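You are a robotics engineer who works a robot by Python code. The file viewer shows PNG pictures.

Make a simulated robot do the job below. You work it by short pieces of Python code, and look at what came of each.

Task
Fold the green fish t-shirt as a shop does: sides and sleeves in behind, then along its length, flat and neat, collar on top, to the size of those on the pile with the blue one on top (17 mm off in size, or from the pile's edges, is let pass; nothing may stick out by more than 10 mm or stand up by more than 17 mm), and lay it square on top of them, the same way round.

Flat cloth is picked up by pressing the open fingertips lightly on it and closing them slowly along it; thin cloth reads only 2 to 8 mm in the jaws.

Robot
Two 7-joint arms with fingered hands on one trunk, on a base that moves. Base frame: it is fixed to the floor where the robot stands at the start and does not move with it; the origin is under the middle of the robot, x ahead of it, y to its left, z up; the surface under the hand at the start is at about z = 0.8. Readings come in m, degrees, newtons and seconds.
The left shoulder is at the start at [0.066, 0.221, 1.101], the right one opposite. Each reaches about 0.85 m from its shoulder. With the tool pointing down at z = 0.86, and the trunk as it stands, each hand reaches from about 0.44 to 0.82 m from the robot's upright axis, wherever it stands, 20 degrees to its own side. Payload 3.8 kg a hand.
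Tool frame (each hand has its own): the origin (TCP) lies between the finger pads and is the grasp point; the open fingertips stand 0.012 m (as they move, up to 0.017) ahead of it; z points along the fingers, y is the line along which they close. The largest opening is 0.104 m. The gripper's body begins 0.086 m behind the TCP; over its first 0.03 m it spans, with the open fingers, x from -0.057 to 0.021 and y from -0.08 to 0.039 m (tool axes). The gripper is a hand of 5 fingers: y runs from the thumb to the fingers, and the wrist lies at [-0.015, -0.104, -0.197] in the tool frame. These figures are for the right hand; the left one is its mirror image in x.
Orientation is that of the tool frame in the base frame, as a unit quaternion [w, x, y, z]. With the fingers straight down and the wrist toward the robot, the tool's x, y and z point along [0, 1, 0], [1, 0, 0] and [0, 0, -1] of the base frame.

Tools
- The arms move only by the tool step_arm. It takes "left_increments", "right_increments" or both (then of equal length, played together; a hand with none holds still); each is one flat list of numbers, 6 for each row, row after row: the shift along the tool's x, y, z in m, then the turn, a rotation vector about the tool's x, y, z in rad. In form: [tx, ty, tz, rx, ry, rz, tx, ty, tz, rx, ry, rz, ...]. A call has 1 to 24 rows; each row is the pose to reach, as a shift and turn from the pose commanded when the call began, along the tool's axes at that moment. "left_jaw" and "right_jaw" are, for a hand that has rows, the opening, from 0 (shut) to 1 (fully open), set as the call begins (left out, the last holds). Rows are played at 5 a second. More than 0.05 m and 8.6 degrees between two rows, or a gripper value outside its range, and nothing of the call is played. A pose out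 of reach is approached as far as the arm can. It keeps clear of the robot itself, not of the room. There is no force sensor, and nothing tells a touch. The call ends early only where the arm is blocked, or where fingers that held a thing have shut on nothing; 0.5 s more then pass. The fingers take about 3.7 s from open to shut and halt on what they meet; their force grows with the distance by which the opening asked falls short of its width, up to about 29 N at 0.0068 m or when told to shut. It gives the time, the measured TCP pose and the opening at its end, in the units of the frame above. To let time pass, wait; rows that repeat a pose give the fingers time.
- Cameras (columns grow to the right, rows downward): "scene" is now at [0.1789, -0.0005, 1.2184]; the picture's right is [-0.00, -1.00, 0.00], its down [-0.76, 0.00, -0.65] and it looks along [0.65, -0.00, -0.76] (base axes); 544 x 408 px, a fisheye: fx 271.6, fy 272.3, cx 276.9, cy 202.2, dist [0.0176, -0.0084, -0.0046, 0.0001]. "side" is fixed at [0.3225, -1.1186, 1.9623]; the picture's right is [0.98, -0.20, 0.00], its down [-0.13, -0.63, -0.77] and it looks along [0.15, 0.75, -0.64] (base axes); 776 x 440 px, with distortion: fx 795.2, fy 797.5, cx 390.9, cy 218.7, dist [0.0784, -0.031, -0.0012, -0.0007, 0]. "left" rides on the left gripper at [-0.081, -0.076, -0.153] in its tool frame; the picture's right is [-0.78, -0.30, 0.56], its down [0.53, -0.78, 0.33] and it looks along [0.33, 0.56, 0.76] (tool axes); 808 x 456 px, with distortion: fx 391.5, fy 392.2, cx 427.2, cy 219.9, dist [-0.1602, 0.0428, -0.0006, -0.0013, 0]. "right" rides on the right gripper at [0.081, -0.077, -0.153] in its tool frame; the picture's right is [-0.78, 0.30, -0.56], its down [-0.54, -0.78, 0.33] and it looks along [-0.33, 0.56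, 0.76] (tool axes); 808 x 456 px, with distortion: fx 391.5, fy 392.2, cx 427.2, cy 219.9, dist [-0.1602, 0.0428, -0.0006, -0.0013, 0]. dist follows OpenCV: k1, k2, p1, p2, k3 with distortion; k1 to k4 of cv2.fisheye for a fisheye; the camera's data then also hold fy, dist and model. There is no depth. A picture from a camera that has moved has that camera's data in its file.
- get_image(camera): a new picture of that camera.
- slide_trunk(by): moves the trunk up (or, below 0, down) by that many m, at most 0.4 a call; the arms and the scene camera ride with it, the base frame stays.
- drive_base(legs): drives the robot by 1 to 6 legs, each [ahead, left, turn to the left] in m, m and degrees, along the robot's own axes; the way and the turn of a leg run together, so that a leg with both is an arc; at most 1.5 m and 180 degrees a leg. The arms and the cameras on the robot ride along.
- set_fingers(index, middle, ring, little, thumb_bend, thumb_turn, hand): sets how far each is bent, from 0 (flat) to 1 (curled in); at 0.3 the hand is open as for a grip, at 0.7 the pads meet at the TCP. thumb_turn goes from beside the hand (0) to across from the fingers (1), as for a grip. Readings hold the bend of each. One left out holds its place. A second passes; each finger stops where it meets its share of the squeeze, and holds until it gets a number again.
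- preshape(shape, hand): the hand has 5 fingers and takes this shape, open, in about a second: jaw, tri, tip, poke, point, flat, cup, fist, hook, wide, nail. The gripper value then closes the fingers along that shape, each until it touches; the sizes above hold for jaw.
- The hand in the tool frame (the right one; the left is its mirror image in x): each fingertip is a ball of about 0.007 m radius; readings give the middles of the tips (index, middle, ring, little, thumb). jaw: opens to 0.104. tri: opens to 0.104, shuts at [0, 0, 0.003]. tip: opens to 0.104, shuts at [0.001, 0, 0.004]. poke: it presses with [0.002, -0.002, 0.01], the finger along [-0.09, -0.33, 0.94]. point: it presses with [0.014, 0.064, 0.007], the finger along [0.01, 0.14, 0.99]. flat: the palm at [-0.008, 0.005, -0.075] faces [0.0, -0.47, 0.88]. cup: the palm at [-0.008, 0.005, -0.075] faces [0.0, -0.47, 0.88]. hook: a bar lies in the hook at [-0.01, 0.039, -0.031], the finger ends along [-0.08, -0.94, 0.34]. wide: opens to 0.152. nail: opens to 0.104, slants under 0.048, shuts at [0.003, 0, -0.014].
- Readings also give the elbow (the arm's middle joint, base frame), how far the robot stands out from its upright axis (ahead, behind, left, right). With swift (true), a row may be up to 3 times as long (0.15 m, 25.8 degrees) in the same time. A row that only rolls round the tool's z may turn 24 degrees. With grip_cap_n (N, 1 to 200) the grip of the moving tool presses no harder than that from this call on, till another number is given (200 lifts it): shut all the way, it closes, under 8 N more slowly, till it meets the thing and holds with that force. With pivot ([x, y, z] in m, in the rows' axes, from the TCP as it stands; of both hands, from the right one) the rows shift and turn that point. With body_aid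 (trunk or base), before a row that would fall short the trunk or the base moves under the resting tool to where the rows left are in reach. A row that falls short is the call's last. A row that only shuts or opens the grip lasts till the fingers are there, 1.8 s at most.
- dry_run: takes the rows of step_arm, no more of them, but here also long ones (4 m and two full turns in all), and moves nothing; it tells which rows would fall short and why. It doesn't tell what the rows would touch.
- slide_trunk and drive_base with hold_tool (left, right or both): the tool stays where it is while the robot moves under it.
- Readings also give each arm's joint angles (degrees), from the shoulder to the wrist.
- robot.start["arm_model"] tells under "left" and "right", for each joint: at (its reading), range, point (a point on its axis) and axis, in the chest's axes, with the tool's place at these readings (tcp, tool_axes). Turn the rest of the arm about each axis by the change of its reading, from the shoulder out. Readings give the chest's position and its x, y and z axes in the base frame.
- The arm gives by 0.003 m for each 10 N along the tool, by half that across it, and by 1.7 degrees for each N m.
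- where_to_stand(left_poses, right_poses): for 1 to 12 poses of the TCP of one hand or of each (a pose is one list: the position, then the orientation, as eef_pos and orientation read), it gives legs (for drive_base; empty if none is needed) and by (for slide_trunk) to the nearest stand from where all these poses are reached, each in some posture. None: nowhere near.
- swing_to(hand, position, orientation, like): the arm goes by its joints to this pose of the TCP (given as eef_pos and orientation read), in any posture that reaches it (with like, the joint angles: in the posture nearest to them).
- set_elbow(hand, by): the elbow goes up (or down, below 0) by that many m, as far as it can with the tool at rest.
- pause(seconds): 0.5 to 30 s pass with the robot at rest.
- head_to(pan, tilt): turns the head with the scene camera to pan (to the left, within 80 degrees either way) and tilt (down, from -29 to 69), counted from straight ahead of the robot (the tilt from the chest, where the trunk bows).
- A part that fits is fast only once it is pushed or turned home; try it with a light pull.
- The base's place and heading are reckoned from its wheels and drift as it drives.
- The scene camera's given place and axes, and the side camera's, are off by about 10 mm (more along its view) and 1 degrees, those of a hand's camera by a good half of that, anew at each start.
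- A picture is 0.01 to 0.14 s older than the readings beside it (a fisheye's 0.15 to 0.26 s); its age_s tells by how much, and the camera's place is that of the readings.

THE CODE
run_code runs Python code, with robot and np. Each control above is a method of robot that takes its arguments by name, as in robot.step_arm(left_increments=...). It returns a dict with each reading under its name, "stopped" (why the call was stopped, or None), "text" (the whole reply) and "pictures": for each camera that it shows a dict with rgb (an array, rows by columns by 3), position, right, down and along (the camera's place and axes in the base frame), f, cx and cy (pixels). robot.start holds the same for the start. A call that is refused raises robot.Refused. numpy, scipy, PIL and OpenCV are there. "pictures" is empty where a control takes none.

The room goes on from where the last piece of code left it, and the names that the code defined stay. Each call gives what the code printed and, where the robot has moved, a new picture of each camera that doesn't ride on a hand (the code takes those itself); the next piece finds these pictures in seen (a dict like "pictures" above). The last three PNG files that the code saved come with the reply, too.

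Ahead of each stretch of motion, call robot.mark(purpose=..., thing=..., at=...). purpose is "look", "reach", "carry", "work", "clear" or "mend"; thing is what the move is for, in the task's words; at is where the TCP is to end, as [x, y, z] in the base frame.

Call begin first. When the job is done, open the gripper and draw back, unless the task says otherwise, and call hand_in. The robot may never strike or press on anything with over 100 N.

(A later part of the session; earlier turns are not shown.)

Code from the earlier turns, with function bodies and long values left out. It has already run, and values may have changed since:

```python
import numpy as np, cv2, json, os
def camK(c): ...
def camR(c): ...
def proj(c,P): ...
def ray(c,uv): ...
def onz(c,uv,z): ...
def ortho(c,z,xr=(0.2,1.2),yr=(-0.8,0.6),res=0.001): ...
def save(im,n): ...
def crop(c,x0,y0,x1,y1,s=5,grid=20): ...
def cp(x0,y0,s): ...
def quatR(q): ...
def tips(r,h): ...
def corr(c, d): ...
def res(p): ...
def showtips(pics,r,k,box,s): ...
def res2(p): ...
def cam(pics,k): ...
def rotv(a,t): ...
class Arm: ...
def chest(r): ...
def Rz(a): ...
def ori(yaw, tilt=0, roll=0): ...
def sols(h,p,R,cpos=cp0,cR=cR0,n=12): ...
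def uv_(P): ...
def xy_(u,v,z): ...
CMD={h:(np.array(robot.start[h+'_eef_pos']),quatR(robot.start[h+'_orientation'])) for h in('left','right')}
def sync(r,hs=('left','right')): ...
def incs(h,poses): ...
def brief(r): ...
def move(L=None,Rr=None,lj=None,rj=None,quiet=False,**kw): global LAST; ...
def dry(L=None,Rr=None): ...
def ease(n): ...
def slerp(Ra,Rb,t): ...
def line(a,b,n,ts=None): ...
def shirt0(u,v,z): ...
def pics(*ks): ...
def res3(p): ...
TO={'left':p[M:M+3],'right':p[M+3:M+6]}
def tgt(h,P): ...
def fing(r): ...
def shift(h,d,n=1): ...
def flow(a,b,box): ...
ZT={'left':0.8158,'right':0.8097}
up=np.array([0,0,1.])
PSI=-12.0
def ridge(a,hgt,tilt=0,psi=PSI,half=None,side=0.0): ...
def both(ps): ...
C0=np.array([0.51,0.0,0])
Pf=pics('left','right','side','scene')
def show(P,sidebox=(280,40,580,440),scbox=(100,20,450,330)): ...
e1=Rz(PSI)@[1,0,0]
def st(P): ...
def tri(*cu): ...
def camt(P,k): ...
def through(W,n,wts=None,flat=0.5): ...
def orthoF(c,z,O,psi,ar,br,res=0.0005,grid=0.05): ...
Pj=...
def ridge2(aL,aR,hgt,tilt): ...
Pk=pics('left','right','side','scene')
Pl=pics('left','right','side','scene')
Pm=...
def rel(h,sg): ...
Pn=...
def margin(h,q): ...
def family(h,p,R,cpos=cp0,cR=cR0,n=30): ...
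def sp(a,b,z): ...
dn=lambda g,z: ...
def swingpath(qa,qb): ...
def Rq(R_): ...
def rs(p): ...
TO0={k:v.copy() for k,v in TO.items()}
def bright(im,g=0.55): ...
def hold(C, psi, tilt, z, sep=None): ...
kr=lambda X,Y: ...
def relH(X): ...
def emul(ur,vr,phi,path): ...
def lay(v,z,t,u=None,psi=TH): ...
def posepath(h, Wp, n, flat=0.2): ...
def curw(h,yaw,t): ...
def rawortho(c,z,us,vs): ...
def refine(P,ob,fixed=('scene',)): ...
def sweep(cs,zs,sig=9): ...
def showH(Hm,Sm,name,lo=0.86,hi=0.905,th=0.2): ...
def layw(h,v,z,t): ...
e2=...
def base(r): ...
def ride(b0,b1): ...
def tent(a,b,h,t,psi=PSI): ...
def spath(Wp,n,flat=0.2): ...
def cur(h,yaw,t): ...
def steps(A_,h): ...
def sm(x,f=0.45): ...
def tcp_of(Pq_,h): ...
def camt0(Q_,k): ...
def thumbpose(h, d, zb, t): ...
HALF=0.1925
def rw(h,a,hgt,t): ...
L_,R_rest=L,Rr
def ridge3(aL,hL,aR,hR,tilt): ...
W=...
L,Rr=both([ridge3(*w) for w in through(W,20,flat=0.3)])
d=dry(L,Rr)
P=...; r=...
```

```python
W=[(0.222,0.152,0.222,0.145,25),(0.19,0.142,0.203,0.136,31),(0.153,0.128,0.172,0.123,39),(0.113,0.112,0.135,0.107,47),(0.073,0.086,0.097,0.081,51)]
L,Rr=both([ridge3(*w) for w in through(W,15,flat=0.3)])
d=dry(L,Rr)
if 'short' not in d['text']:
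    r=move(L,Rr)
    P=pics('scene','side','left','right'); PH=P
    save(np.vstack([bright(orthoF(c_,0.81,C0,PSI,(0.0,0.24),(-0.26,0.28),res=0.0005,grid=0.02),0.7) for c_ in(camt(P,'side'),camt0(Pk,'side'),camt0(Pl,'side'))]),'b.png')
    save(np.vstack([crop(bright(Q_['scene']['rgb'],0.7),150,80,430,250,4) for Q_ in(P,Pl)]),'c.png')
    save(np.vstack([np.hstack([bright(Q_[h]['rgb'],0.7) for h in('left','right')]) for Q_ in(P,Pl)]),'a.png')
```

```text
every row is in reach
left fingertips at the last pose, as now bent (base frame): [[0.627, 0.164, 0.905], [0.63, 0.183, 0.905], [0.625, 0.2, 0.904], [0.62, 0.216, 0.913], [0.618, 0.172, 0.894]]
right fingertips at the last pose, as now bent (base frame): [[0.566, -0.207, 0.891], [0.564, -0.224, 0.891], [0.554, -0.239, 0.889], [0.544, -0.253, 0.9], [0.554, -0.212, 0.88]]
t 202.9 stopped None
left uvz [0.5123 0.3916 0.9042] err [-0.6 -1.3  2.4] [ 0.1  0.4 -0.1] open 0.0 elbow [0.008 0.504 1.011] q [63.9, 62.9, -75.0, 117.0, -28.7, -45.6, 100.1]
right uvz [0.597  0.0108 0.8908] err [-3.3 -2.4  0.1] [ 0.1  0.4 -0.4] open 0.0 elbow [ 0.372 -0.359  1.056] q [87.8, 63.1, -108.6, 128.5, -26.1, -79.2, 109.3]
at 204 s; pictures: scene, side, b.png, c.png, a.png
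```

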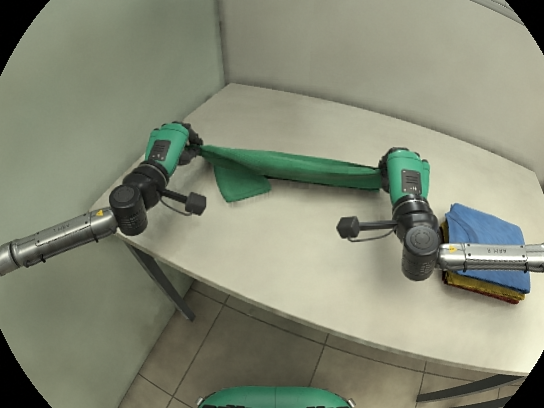

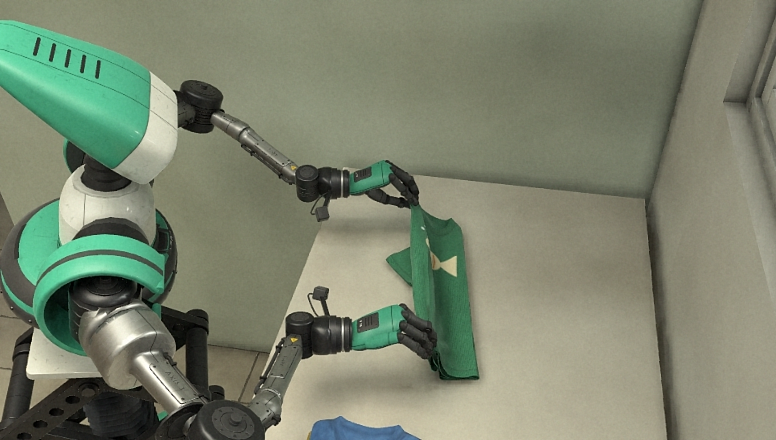

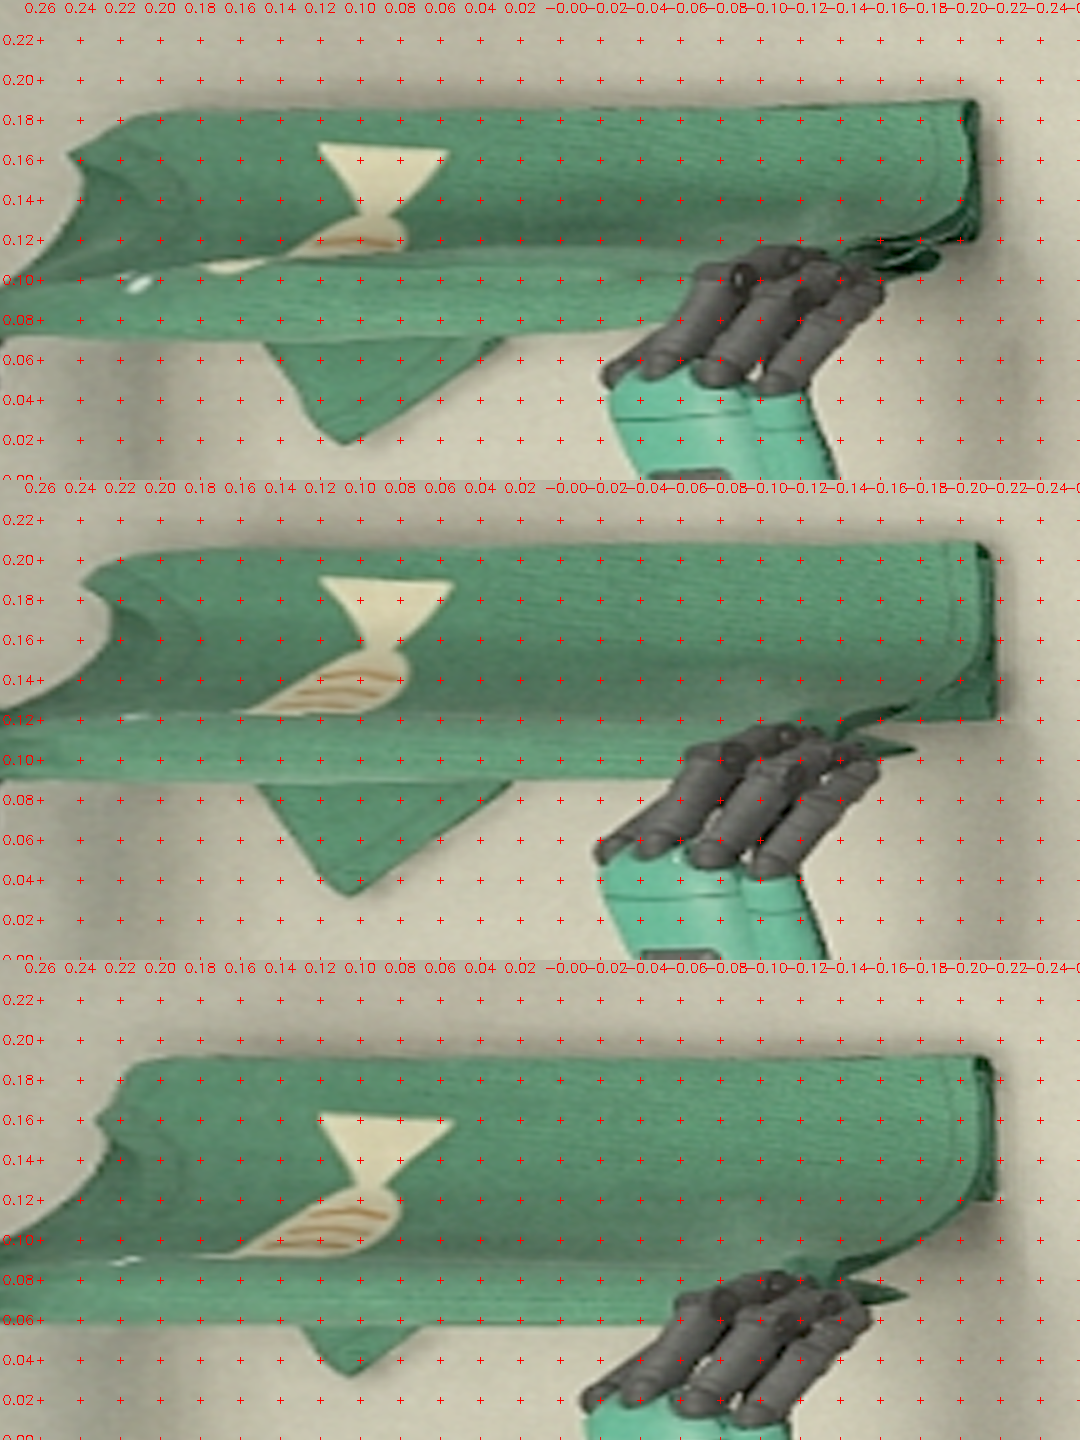

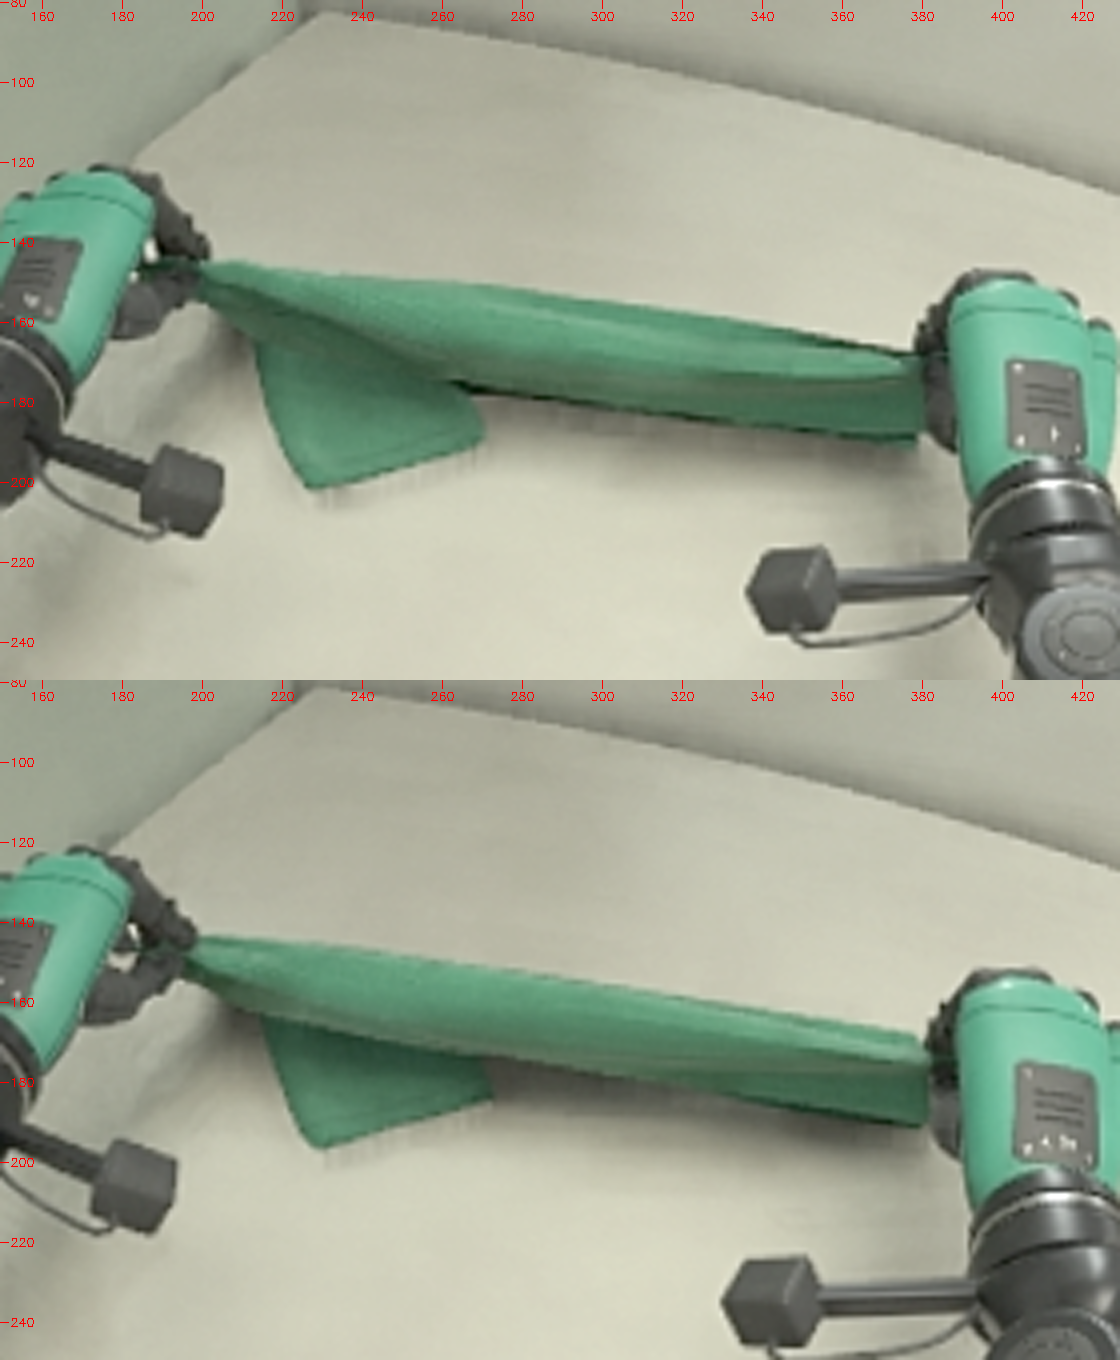

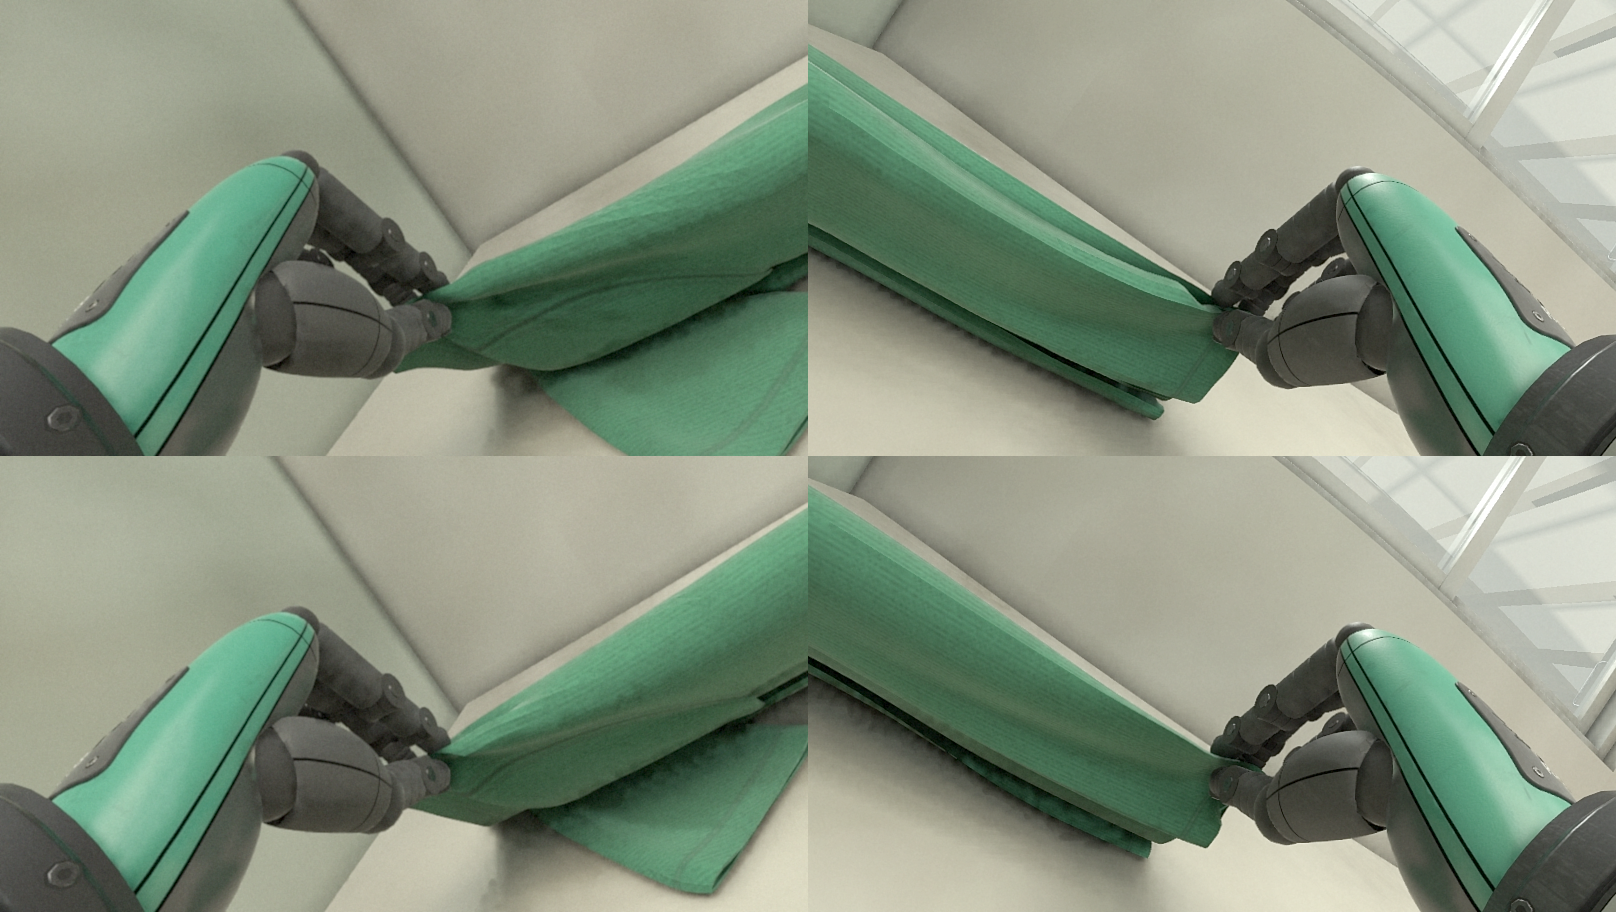

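```python
W=[(0.073,0.086,0.097,0.081,51),(0.056,0.064,0.082,0.060,54),(0.046,0.041,0.068,0.039,54),(0.038,0.021,0.058,0.021,49),(0.034,0.008,0.054,0.008,43)]
L,Rr=both([ridge3(*w) for w in through(W,12,flat=0.3)])
d=dry(L,Rr)
if 'short' not in d['text']:
    r=move(L,Rr)
    P=pics('scene','side','left','right'); PI=P
    save(np.vstack([bright(orthoF(c_,0.812,C0,PSI,(-0.02,0.22),(-0.26,0.28),res=0.0005,grid=0.02),0.7) for c_ in(camt(P,'side'),camt0(Pm,'side'))]),'b.png')
    save(np.vstack([bright(orthoF(c_,0.812,C0,PSI,(-0.02,0.22),(-0.26,0.28),res=0.0005,grid=0.02),0.7) for c_ in(camt(P,'scene'),camt0(Pm,'scene'))]),'c.png')
    save(np.vstack([np.hstack([bright(Q_[h]['rgb'],0.7) for h in('left','right')]) for Q_ in(P,Pm)]),'a.png')
```

```text
every row is in reach
left fingertips at the last pose, as now bent (base frame): [[0.589, 0.173, 0.826], [0.592, 0.192, 0.826], [0.587, 0.209, 0.826], [0.583, 0.224, 0.836], [0.579, 0.181, 0.817]]
right fingertips at the last pose, as now bent (base frame): [[0.524, -0.198, 0.818], [0.522, -0.215, 0.818], [0.511, -0.23, 0.817], [0.502, -0.244, 0.828], [0.511, -0.202, 0.81]]
t 207.0 stopped None
left uvz [0.4739 0.3849 0.8265] err [-0.7 -1.4  2.7] [ 0.2  0.1 -0.1] open 0.0 elbow [-0.009  0.503  1.004] q [58.9, 65.2, -79.1, 118.0, -30.3, -45.5, 102.1]
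right uvz [0.5547 0.0033 0.8186] err [-3.3 -2.4  0.9] [-0.   0.5 -0.2] open 0.0 elbow [ 0.371 -0.354  1.034] q [81.0, 61.3, -111.3, 129.1, -26.2, -82.1, 111.2]
at 207 s; pictures: scene, side, b.png, c.png, a.png
```

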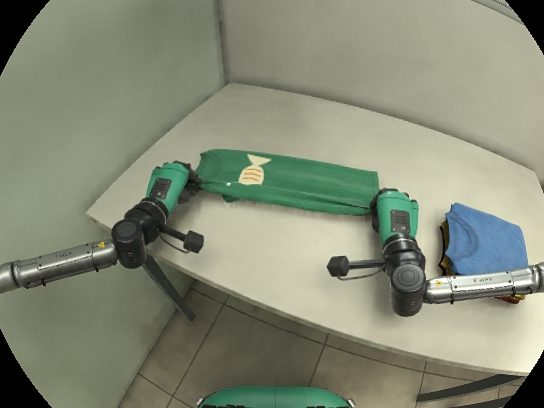

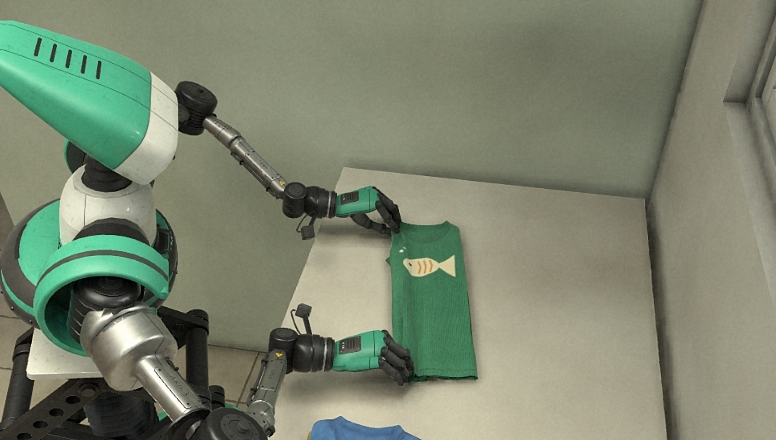

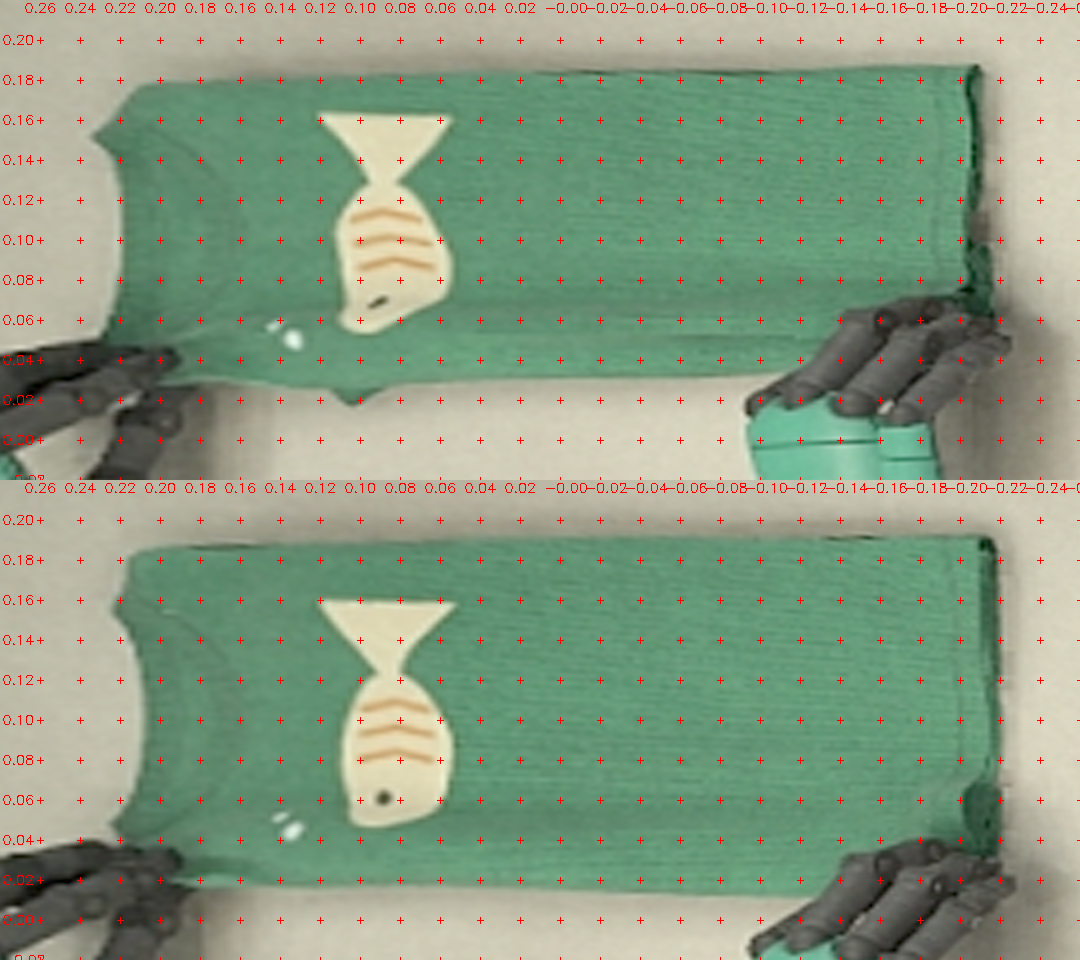

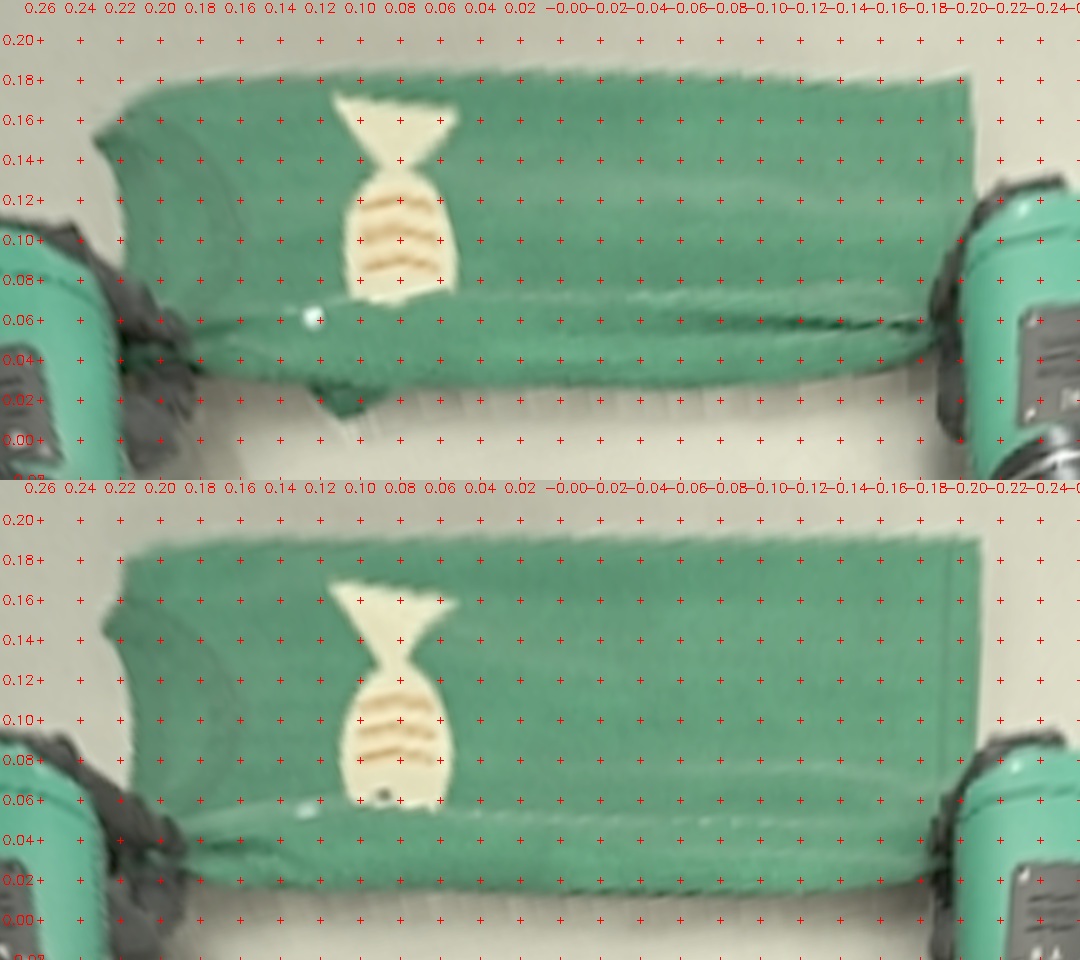

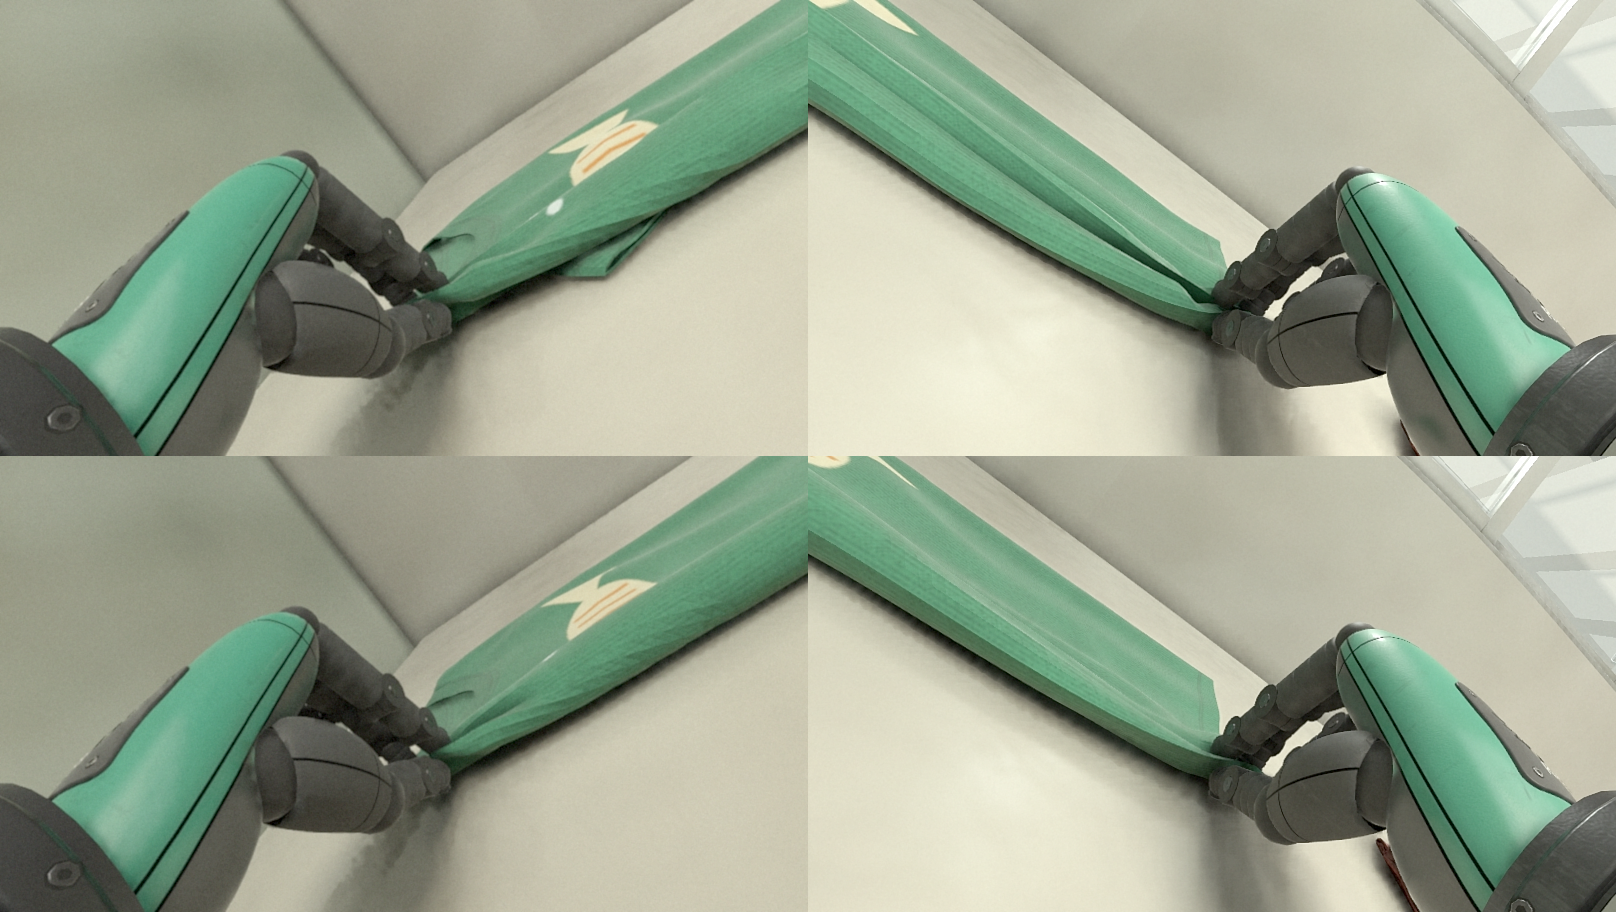

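```python
L,Rr=both([ridge3(0.034-0.012*x,0.008,0.054-0.012*x,0.008,43) for x in sm(np.arange(1,5)/4)])
r=move(L,Rr)
P=pics('scene','side','left','right'); PJ=P
save(np.vstack([bright(orthoF(camt(P,k),0.812,C0,PSI,(-0.02,0.22),(-0.26,0.28),res=0.0005,grid=0.02),0.7) for k in('side','scene')]),'b.png')
save(np.hstack([bright(P[h]['rgb'],0.7) for h in('left','right')]),'a.png')
```

```text
t 208.3 stopped None
left uvz [0.4621 0.3829 0.826 ] err [-0.6 -1.4  2.2] [ 0.2  0.1 -0.1] open 0.0 elbow [-0.018  0.504  1.007] q [57.6, 66.9, -79.0, 120.1, -31.5, -46.2, 103.0]
right uvz [0.5424 0.001  0.8186] err [-3.8 -2.5  0.9] [-0.   0.5 -0.2] open 0.0 elbow [ 0.369 -0.357  1.032] q [80.0, 61.7, -111.6, 130.9, -27.4, -83.8, 111.0]
at 208 s; pictures: scene, side, b.png, a.png
```

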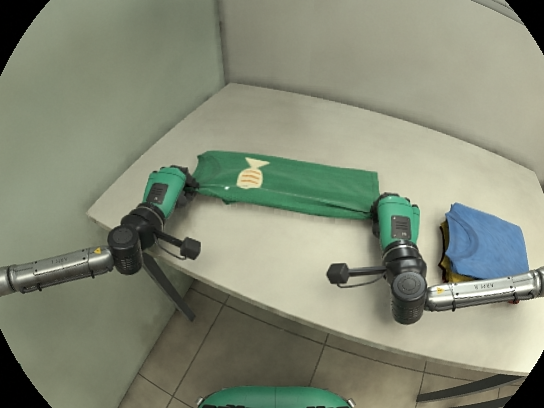

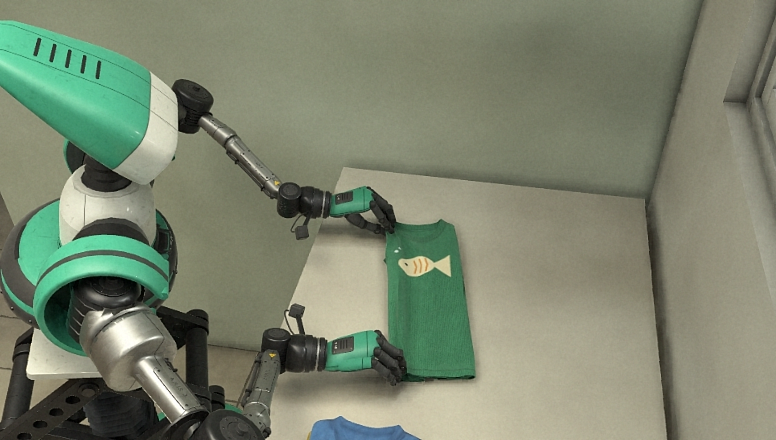

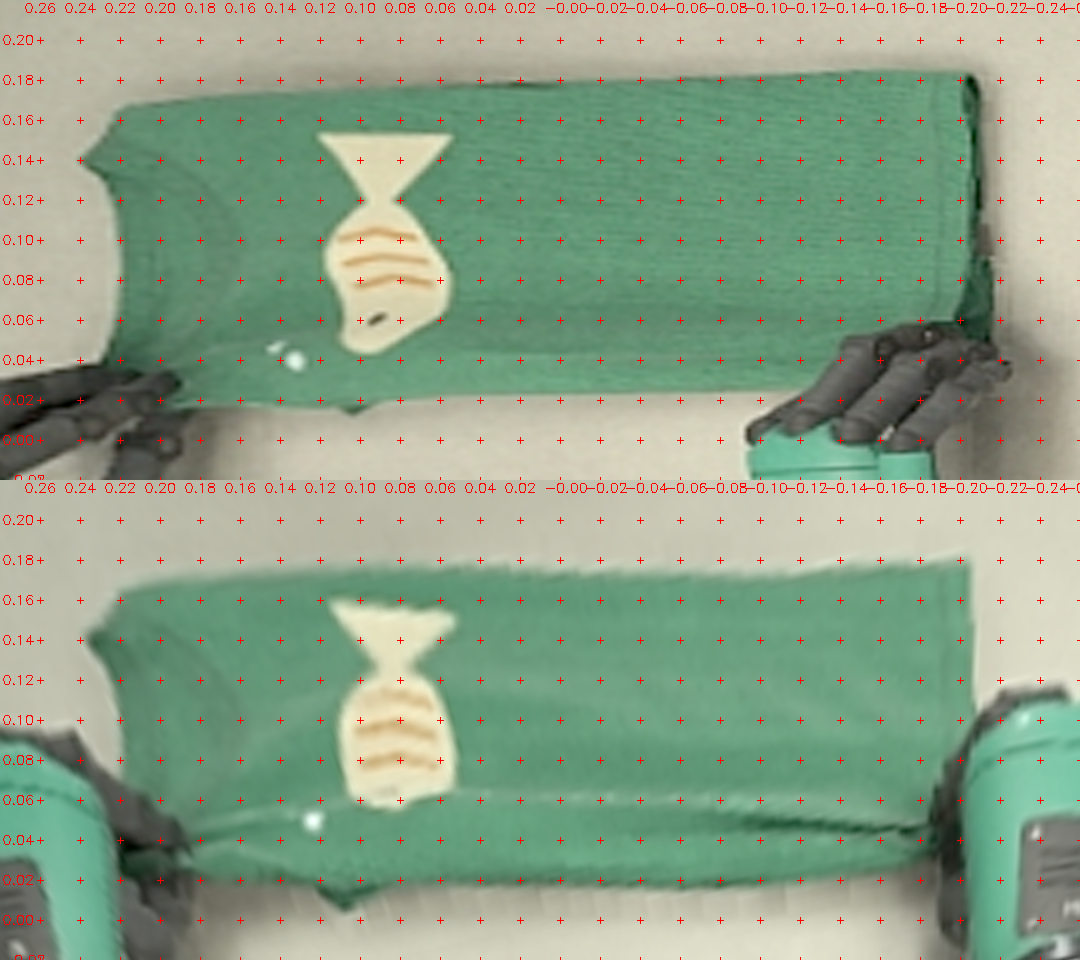

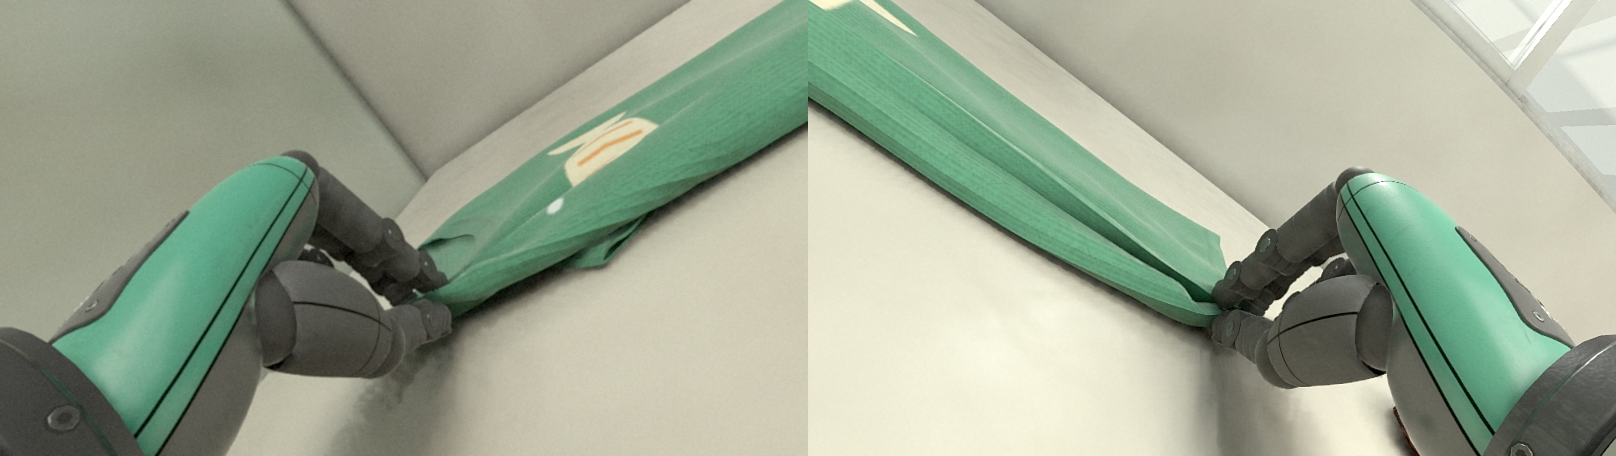

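```python
for nm in ['Pp','Pq','Pr','Ps_','Pt','Pu','Pv','Pw','Px','Py','Pz','Qa','Qb','Qc']:
    Q_=globals()[nm]
    try: print(nm,list(Q_),[(st(tcp_of(Q_,h)[0]+TO0[h]).tolist(),round(float(np.degrees(np.arctan2(*tcp_of(Q_,h)[1][[1,0],1]))),1),round(float(np.degrees(np.arccos(min(1,-tcp_of(Q_,h)[1][2,2])))),1)) for h in('left','right') if h in Q_])
    except Exception as e: print(nm,'x',e)
```

```text
Pp ['right'] [([0.1142, -0.1382, 0.1827], 42.1, 0.0)]
Pq ['left', 'right', 'side', 'scene'] [([0.0298, 0.0003, 0.0763], -101.8, 0.1), ([0.1606, -0.0015, 0.0757], 78.1, 0.6)]
Pr ['left', 'right'] [([0.0314, -0.0014, 0.0162], -101.8, 0.8), ([0.1625, -0.0047, 0.0142], 78.1, 0.7)]
Ps_ ['left', 'right', 'side', 'scene'] [([0.0318, -0.0013, 0.0171], -101.7, 0.7), ([0.162, -0.0041, 0.0149], 78.1, 0.8)]
Pt ['left', 'right', 'side', 'scene'] [([0.0258, -0.0015, 0.1462], -102.2, 0.6), ([0.1574, -0.0044, 0.1434], 78.1, 0.4)]
Pu ['scene', 'side', 'left', 'right'] [([0.0192, -0.0084, 0.2016], -102.2, 0.8), ([0.1508, -0.0024, 0.1979], 78.0, 0.5)]
Pv ['scene', 'side', 'left', 'right'] [([-0.0357, -0.035, 0.3162], -102.1, 8.0), ([0.0952, -0.0299, 0.3137], 77.8, 7.7)]
Pw ['scene', 'side', 'left', 'right'] [([-0.0989, -0.4494, 0.3161], -113.9, 8.1), ([0.0298, -0.4703, 0.3137], 66.0, 7.8)]
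Px ['scene', 'side', 'left', 'right'] [([-0.0645, -0.3114, 0.2657], -111.8, 27.9), ([0.0649, -0.3288, 0.2655], 67.9, 27.7)]
Py ['scene', 'side', 'left', 'right'] [([-0.0842, -0.4381, 0.1874], -111.9, 36.8), ([0.044, -0.4552, 0.1887], 67.9, 36.8)]
Pz ['scene', 'side', 'left', 'right'] [([-0.0978, -0.515, 0.087], -112.0, 42.1), ([0.0295, -0.5338, 0.0889], 67.6, 41.7)]
Qa ['scene', 'side', 'left', 'right'] [([-0.0985, -0.5304, 0.0814], -112.1, 44.1), ([0.0287, -0.5486, 0.0832], 67.5, 43.8)]
Qb ['scene', 'side', 'left', 'right'] [([-0.1073, -0.5779, 0.1511], -112.0, 25.2), ([0.0217, -0.596, 0.1508], 68.0, 24.8)]
Qc ['scene', 'side', 'left', 'right'] [([0.0094, -0.2782, 0.1749], -35.0, 0.7), ([-0.0294, -0.6236, 0.1793], 4.8, 0.4)]
at 208 s; pictures: none, as the robot has not moved
```

```python
def rel2(h,sg):
    p0=CMD[h][0]; ps=PSI-np.degrees(np.arctan2(-0.02,2*HALF)); out=[(p0+0.001*up*i,ori(ps,43-i)) for i in (1,2,2)]
    for a,b,z,t in through([(0,0,0.002,41),(0,0.001,0.004,40),(-0.002,0.006,0.006,39),(-0.006,0.028,0.008,35),(-0.006,0.044,0.031,26),(0.025,0.044,0.11,8)],15,wts=3,flat=0.0):
        out.append((p0+a*e1+sg*b*e2+z*up,ori(ps,t)))
    return out
L=rel2('left',1); Rr=rel2('right',-1); print(steps(L,'left'),steps(Rr,'right'))
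d=dry(L,Rr)
if 'short' not in d['text']:
    robot.mark(purpose="clear",thing="green fish t-shirt: let go of the side fold",at=[float(x) for x in (L[-1][0]+Rr[-1][0])/2])
    r=move(L,Rr,0.17,0.17)
    P=pics('scene','side','left','right'); PK=P
    ims=[bright(orthoF(camt(P,k),0.812,C0,PSI,(-0.04,0.22),(-0.26,0.28),res=0.0005,grid=0.02),0.7) for k in('left','right','side','scene')]
    save(np.vstack(ims[:2]),'a.png'); save(np.vstack(ims[2:]),'b.png'); save(np.hstack([bright(P[h]['rgb'],0.7) for h in('left','right')]),'c.png')
```

```text
(np.float64(0.0153), np.float64(4.7)) (np.float64(0.0153), np.float64(4.7))
every row is in reach
left fingertips at the last pose, as now bent (base frame): [[0.609, 0.213, 0.932], [0.613, 0.232, 0.932], [0.609, 0.249, 0.936], [0.612, 0.263, 0.948], [0.597, 0.221, 0.931]]
right fingertips at the last pose, as now bent (base frame): [[0.526, -0.244, 0.924], [0.525, -0.261, 0.924], [0.515, -0.275, 0.927], [0.513, -0.291, 0.94], [0.511, -0.247, 0.924]]
t 212.4 stopped None
left uvz [0.4796 0.4301 0.9363] err [-0.4 -2.   2.5] [-0.2  0.  -0.3] open 0.0175 elbow [0.035 0.514 1.085] q [93.0, 62.6, -77.7, 107.2, 60.0, -59.6, 41.3]
right uvz [ 0.5753 -0.0378  0.9278] err [-3.  -2.4  0.1] [ 0.1  0.3 -0.2] open 0.0185 elbow [ 0.347 -0.393  1.112] q [107.9, 72.6, -95.6, 127.8, 50.3, -71.6, 71.4]
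at 212 s; pictures: scene, side, a.png, b.png, c.png
```

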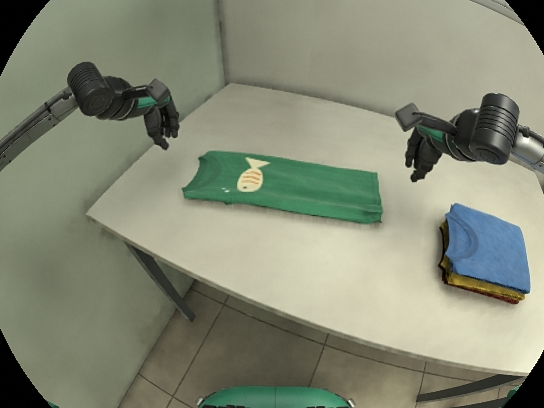

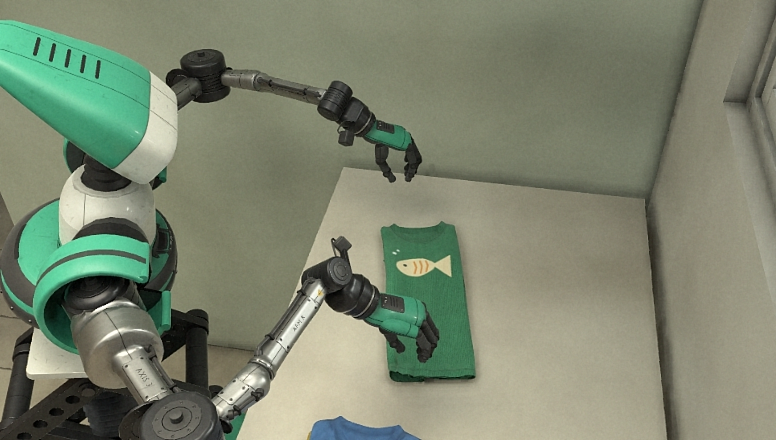

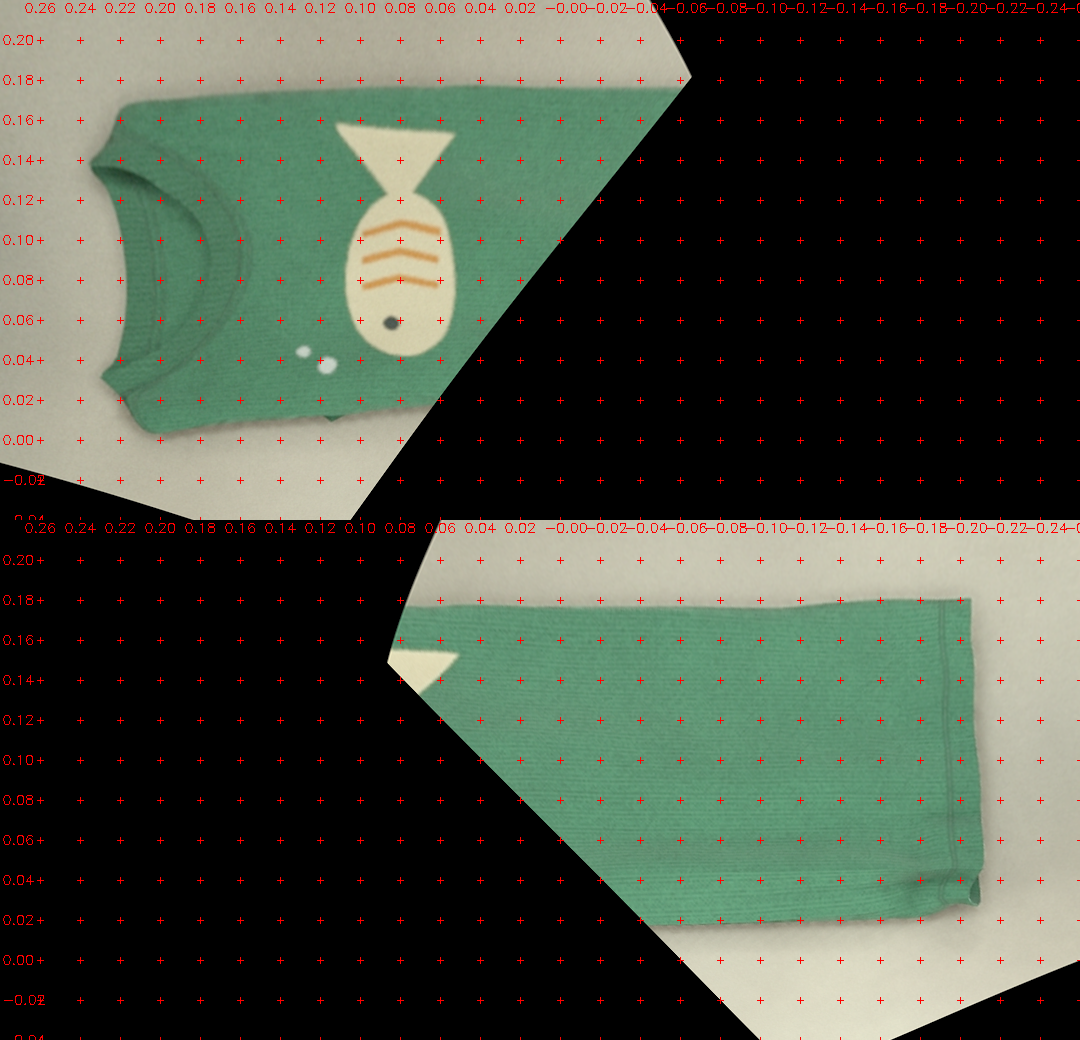

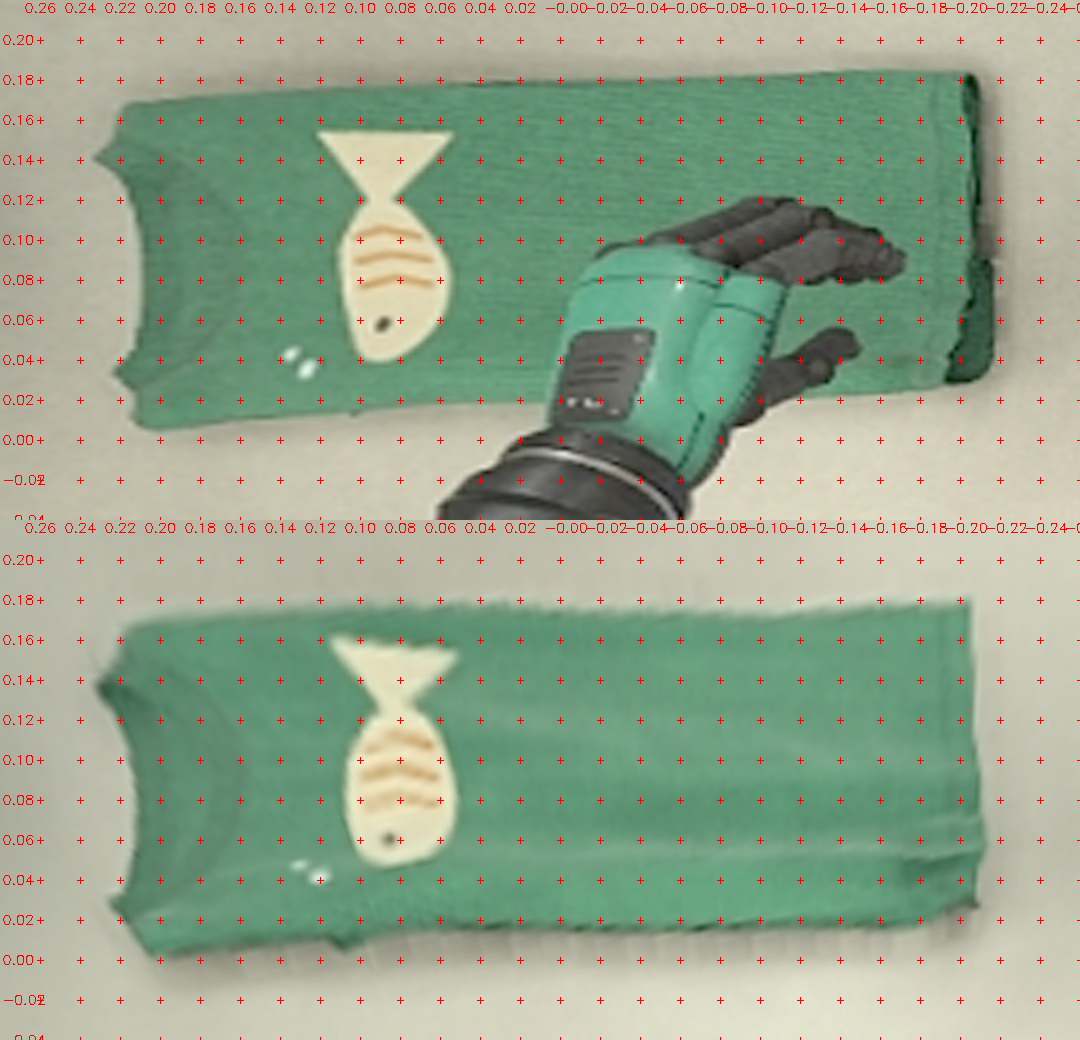

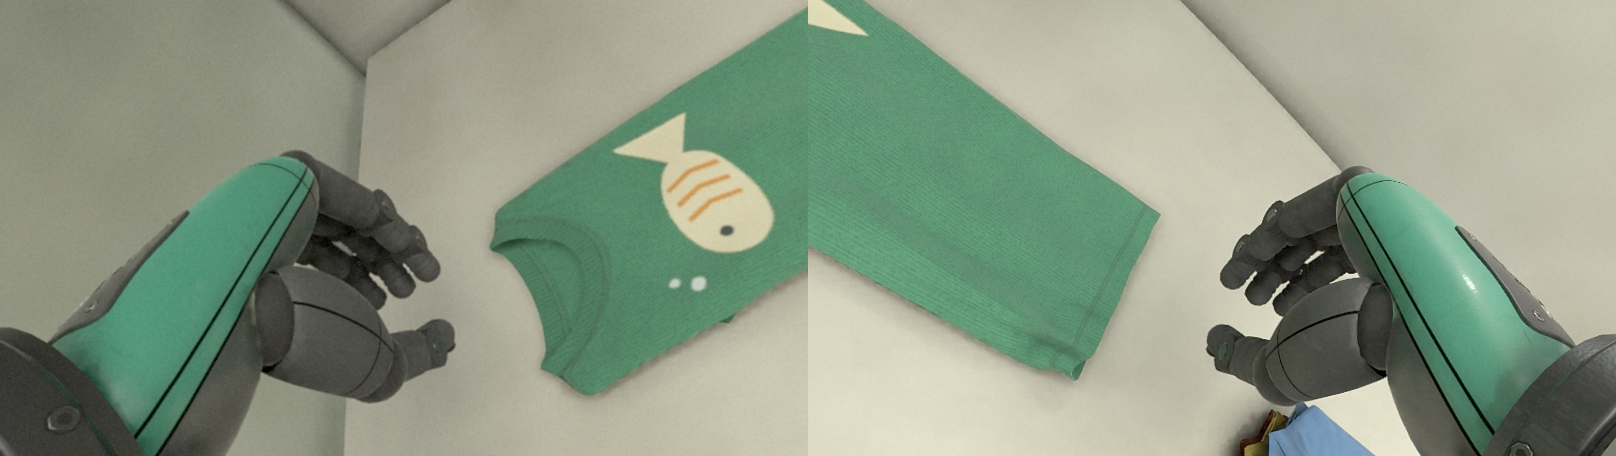

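```python
save(np.hstack([crop(bright(P['right']['rgb'],0.6),190,290,320,410,6),crop(bright(P['side']['rgb'],0.5),380,350,440,410,12)]),'a.png')
save(np.vstack([crop(bright(Q_['side']['rgb'],0.5),370,360,490,395,10) for Q_ in(P,Pn)]+[crop(bright(Q_['scene']['rgb'],0.6),170,170,410,240,5) for Q_ in(P,Pn)]),'b.png')
```

```text
at 212 s; pictures: a.png, b.png
```

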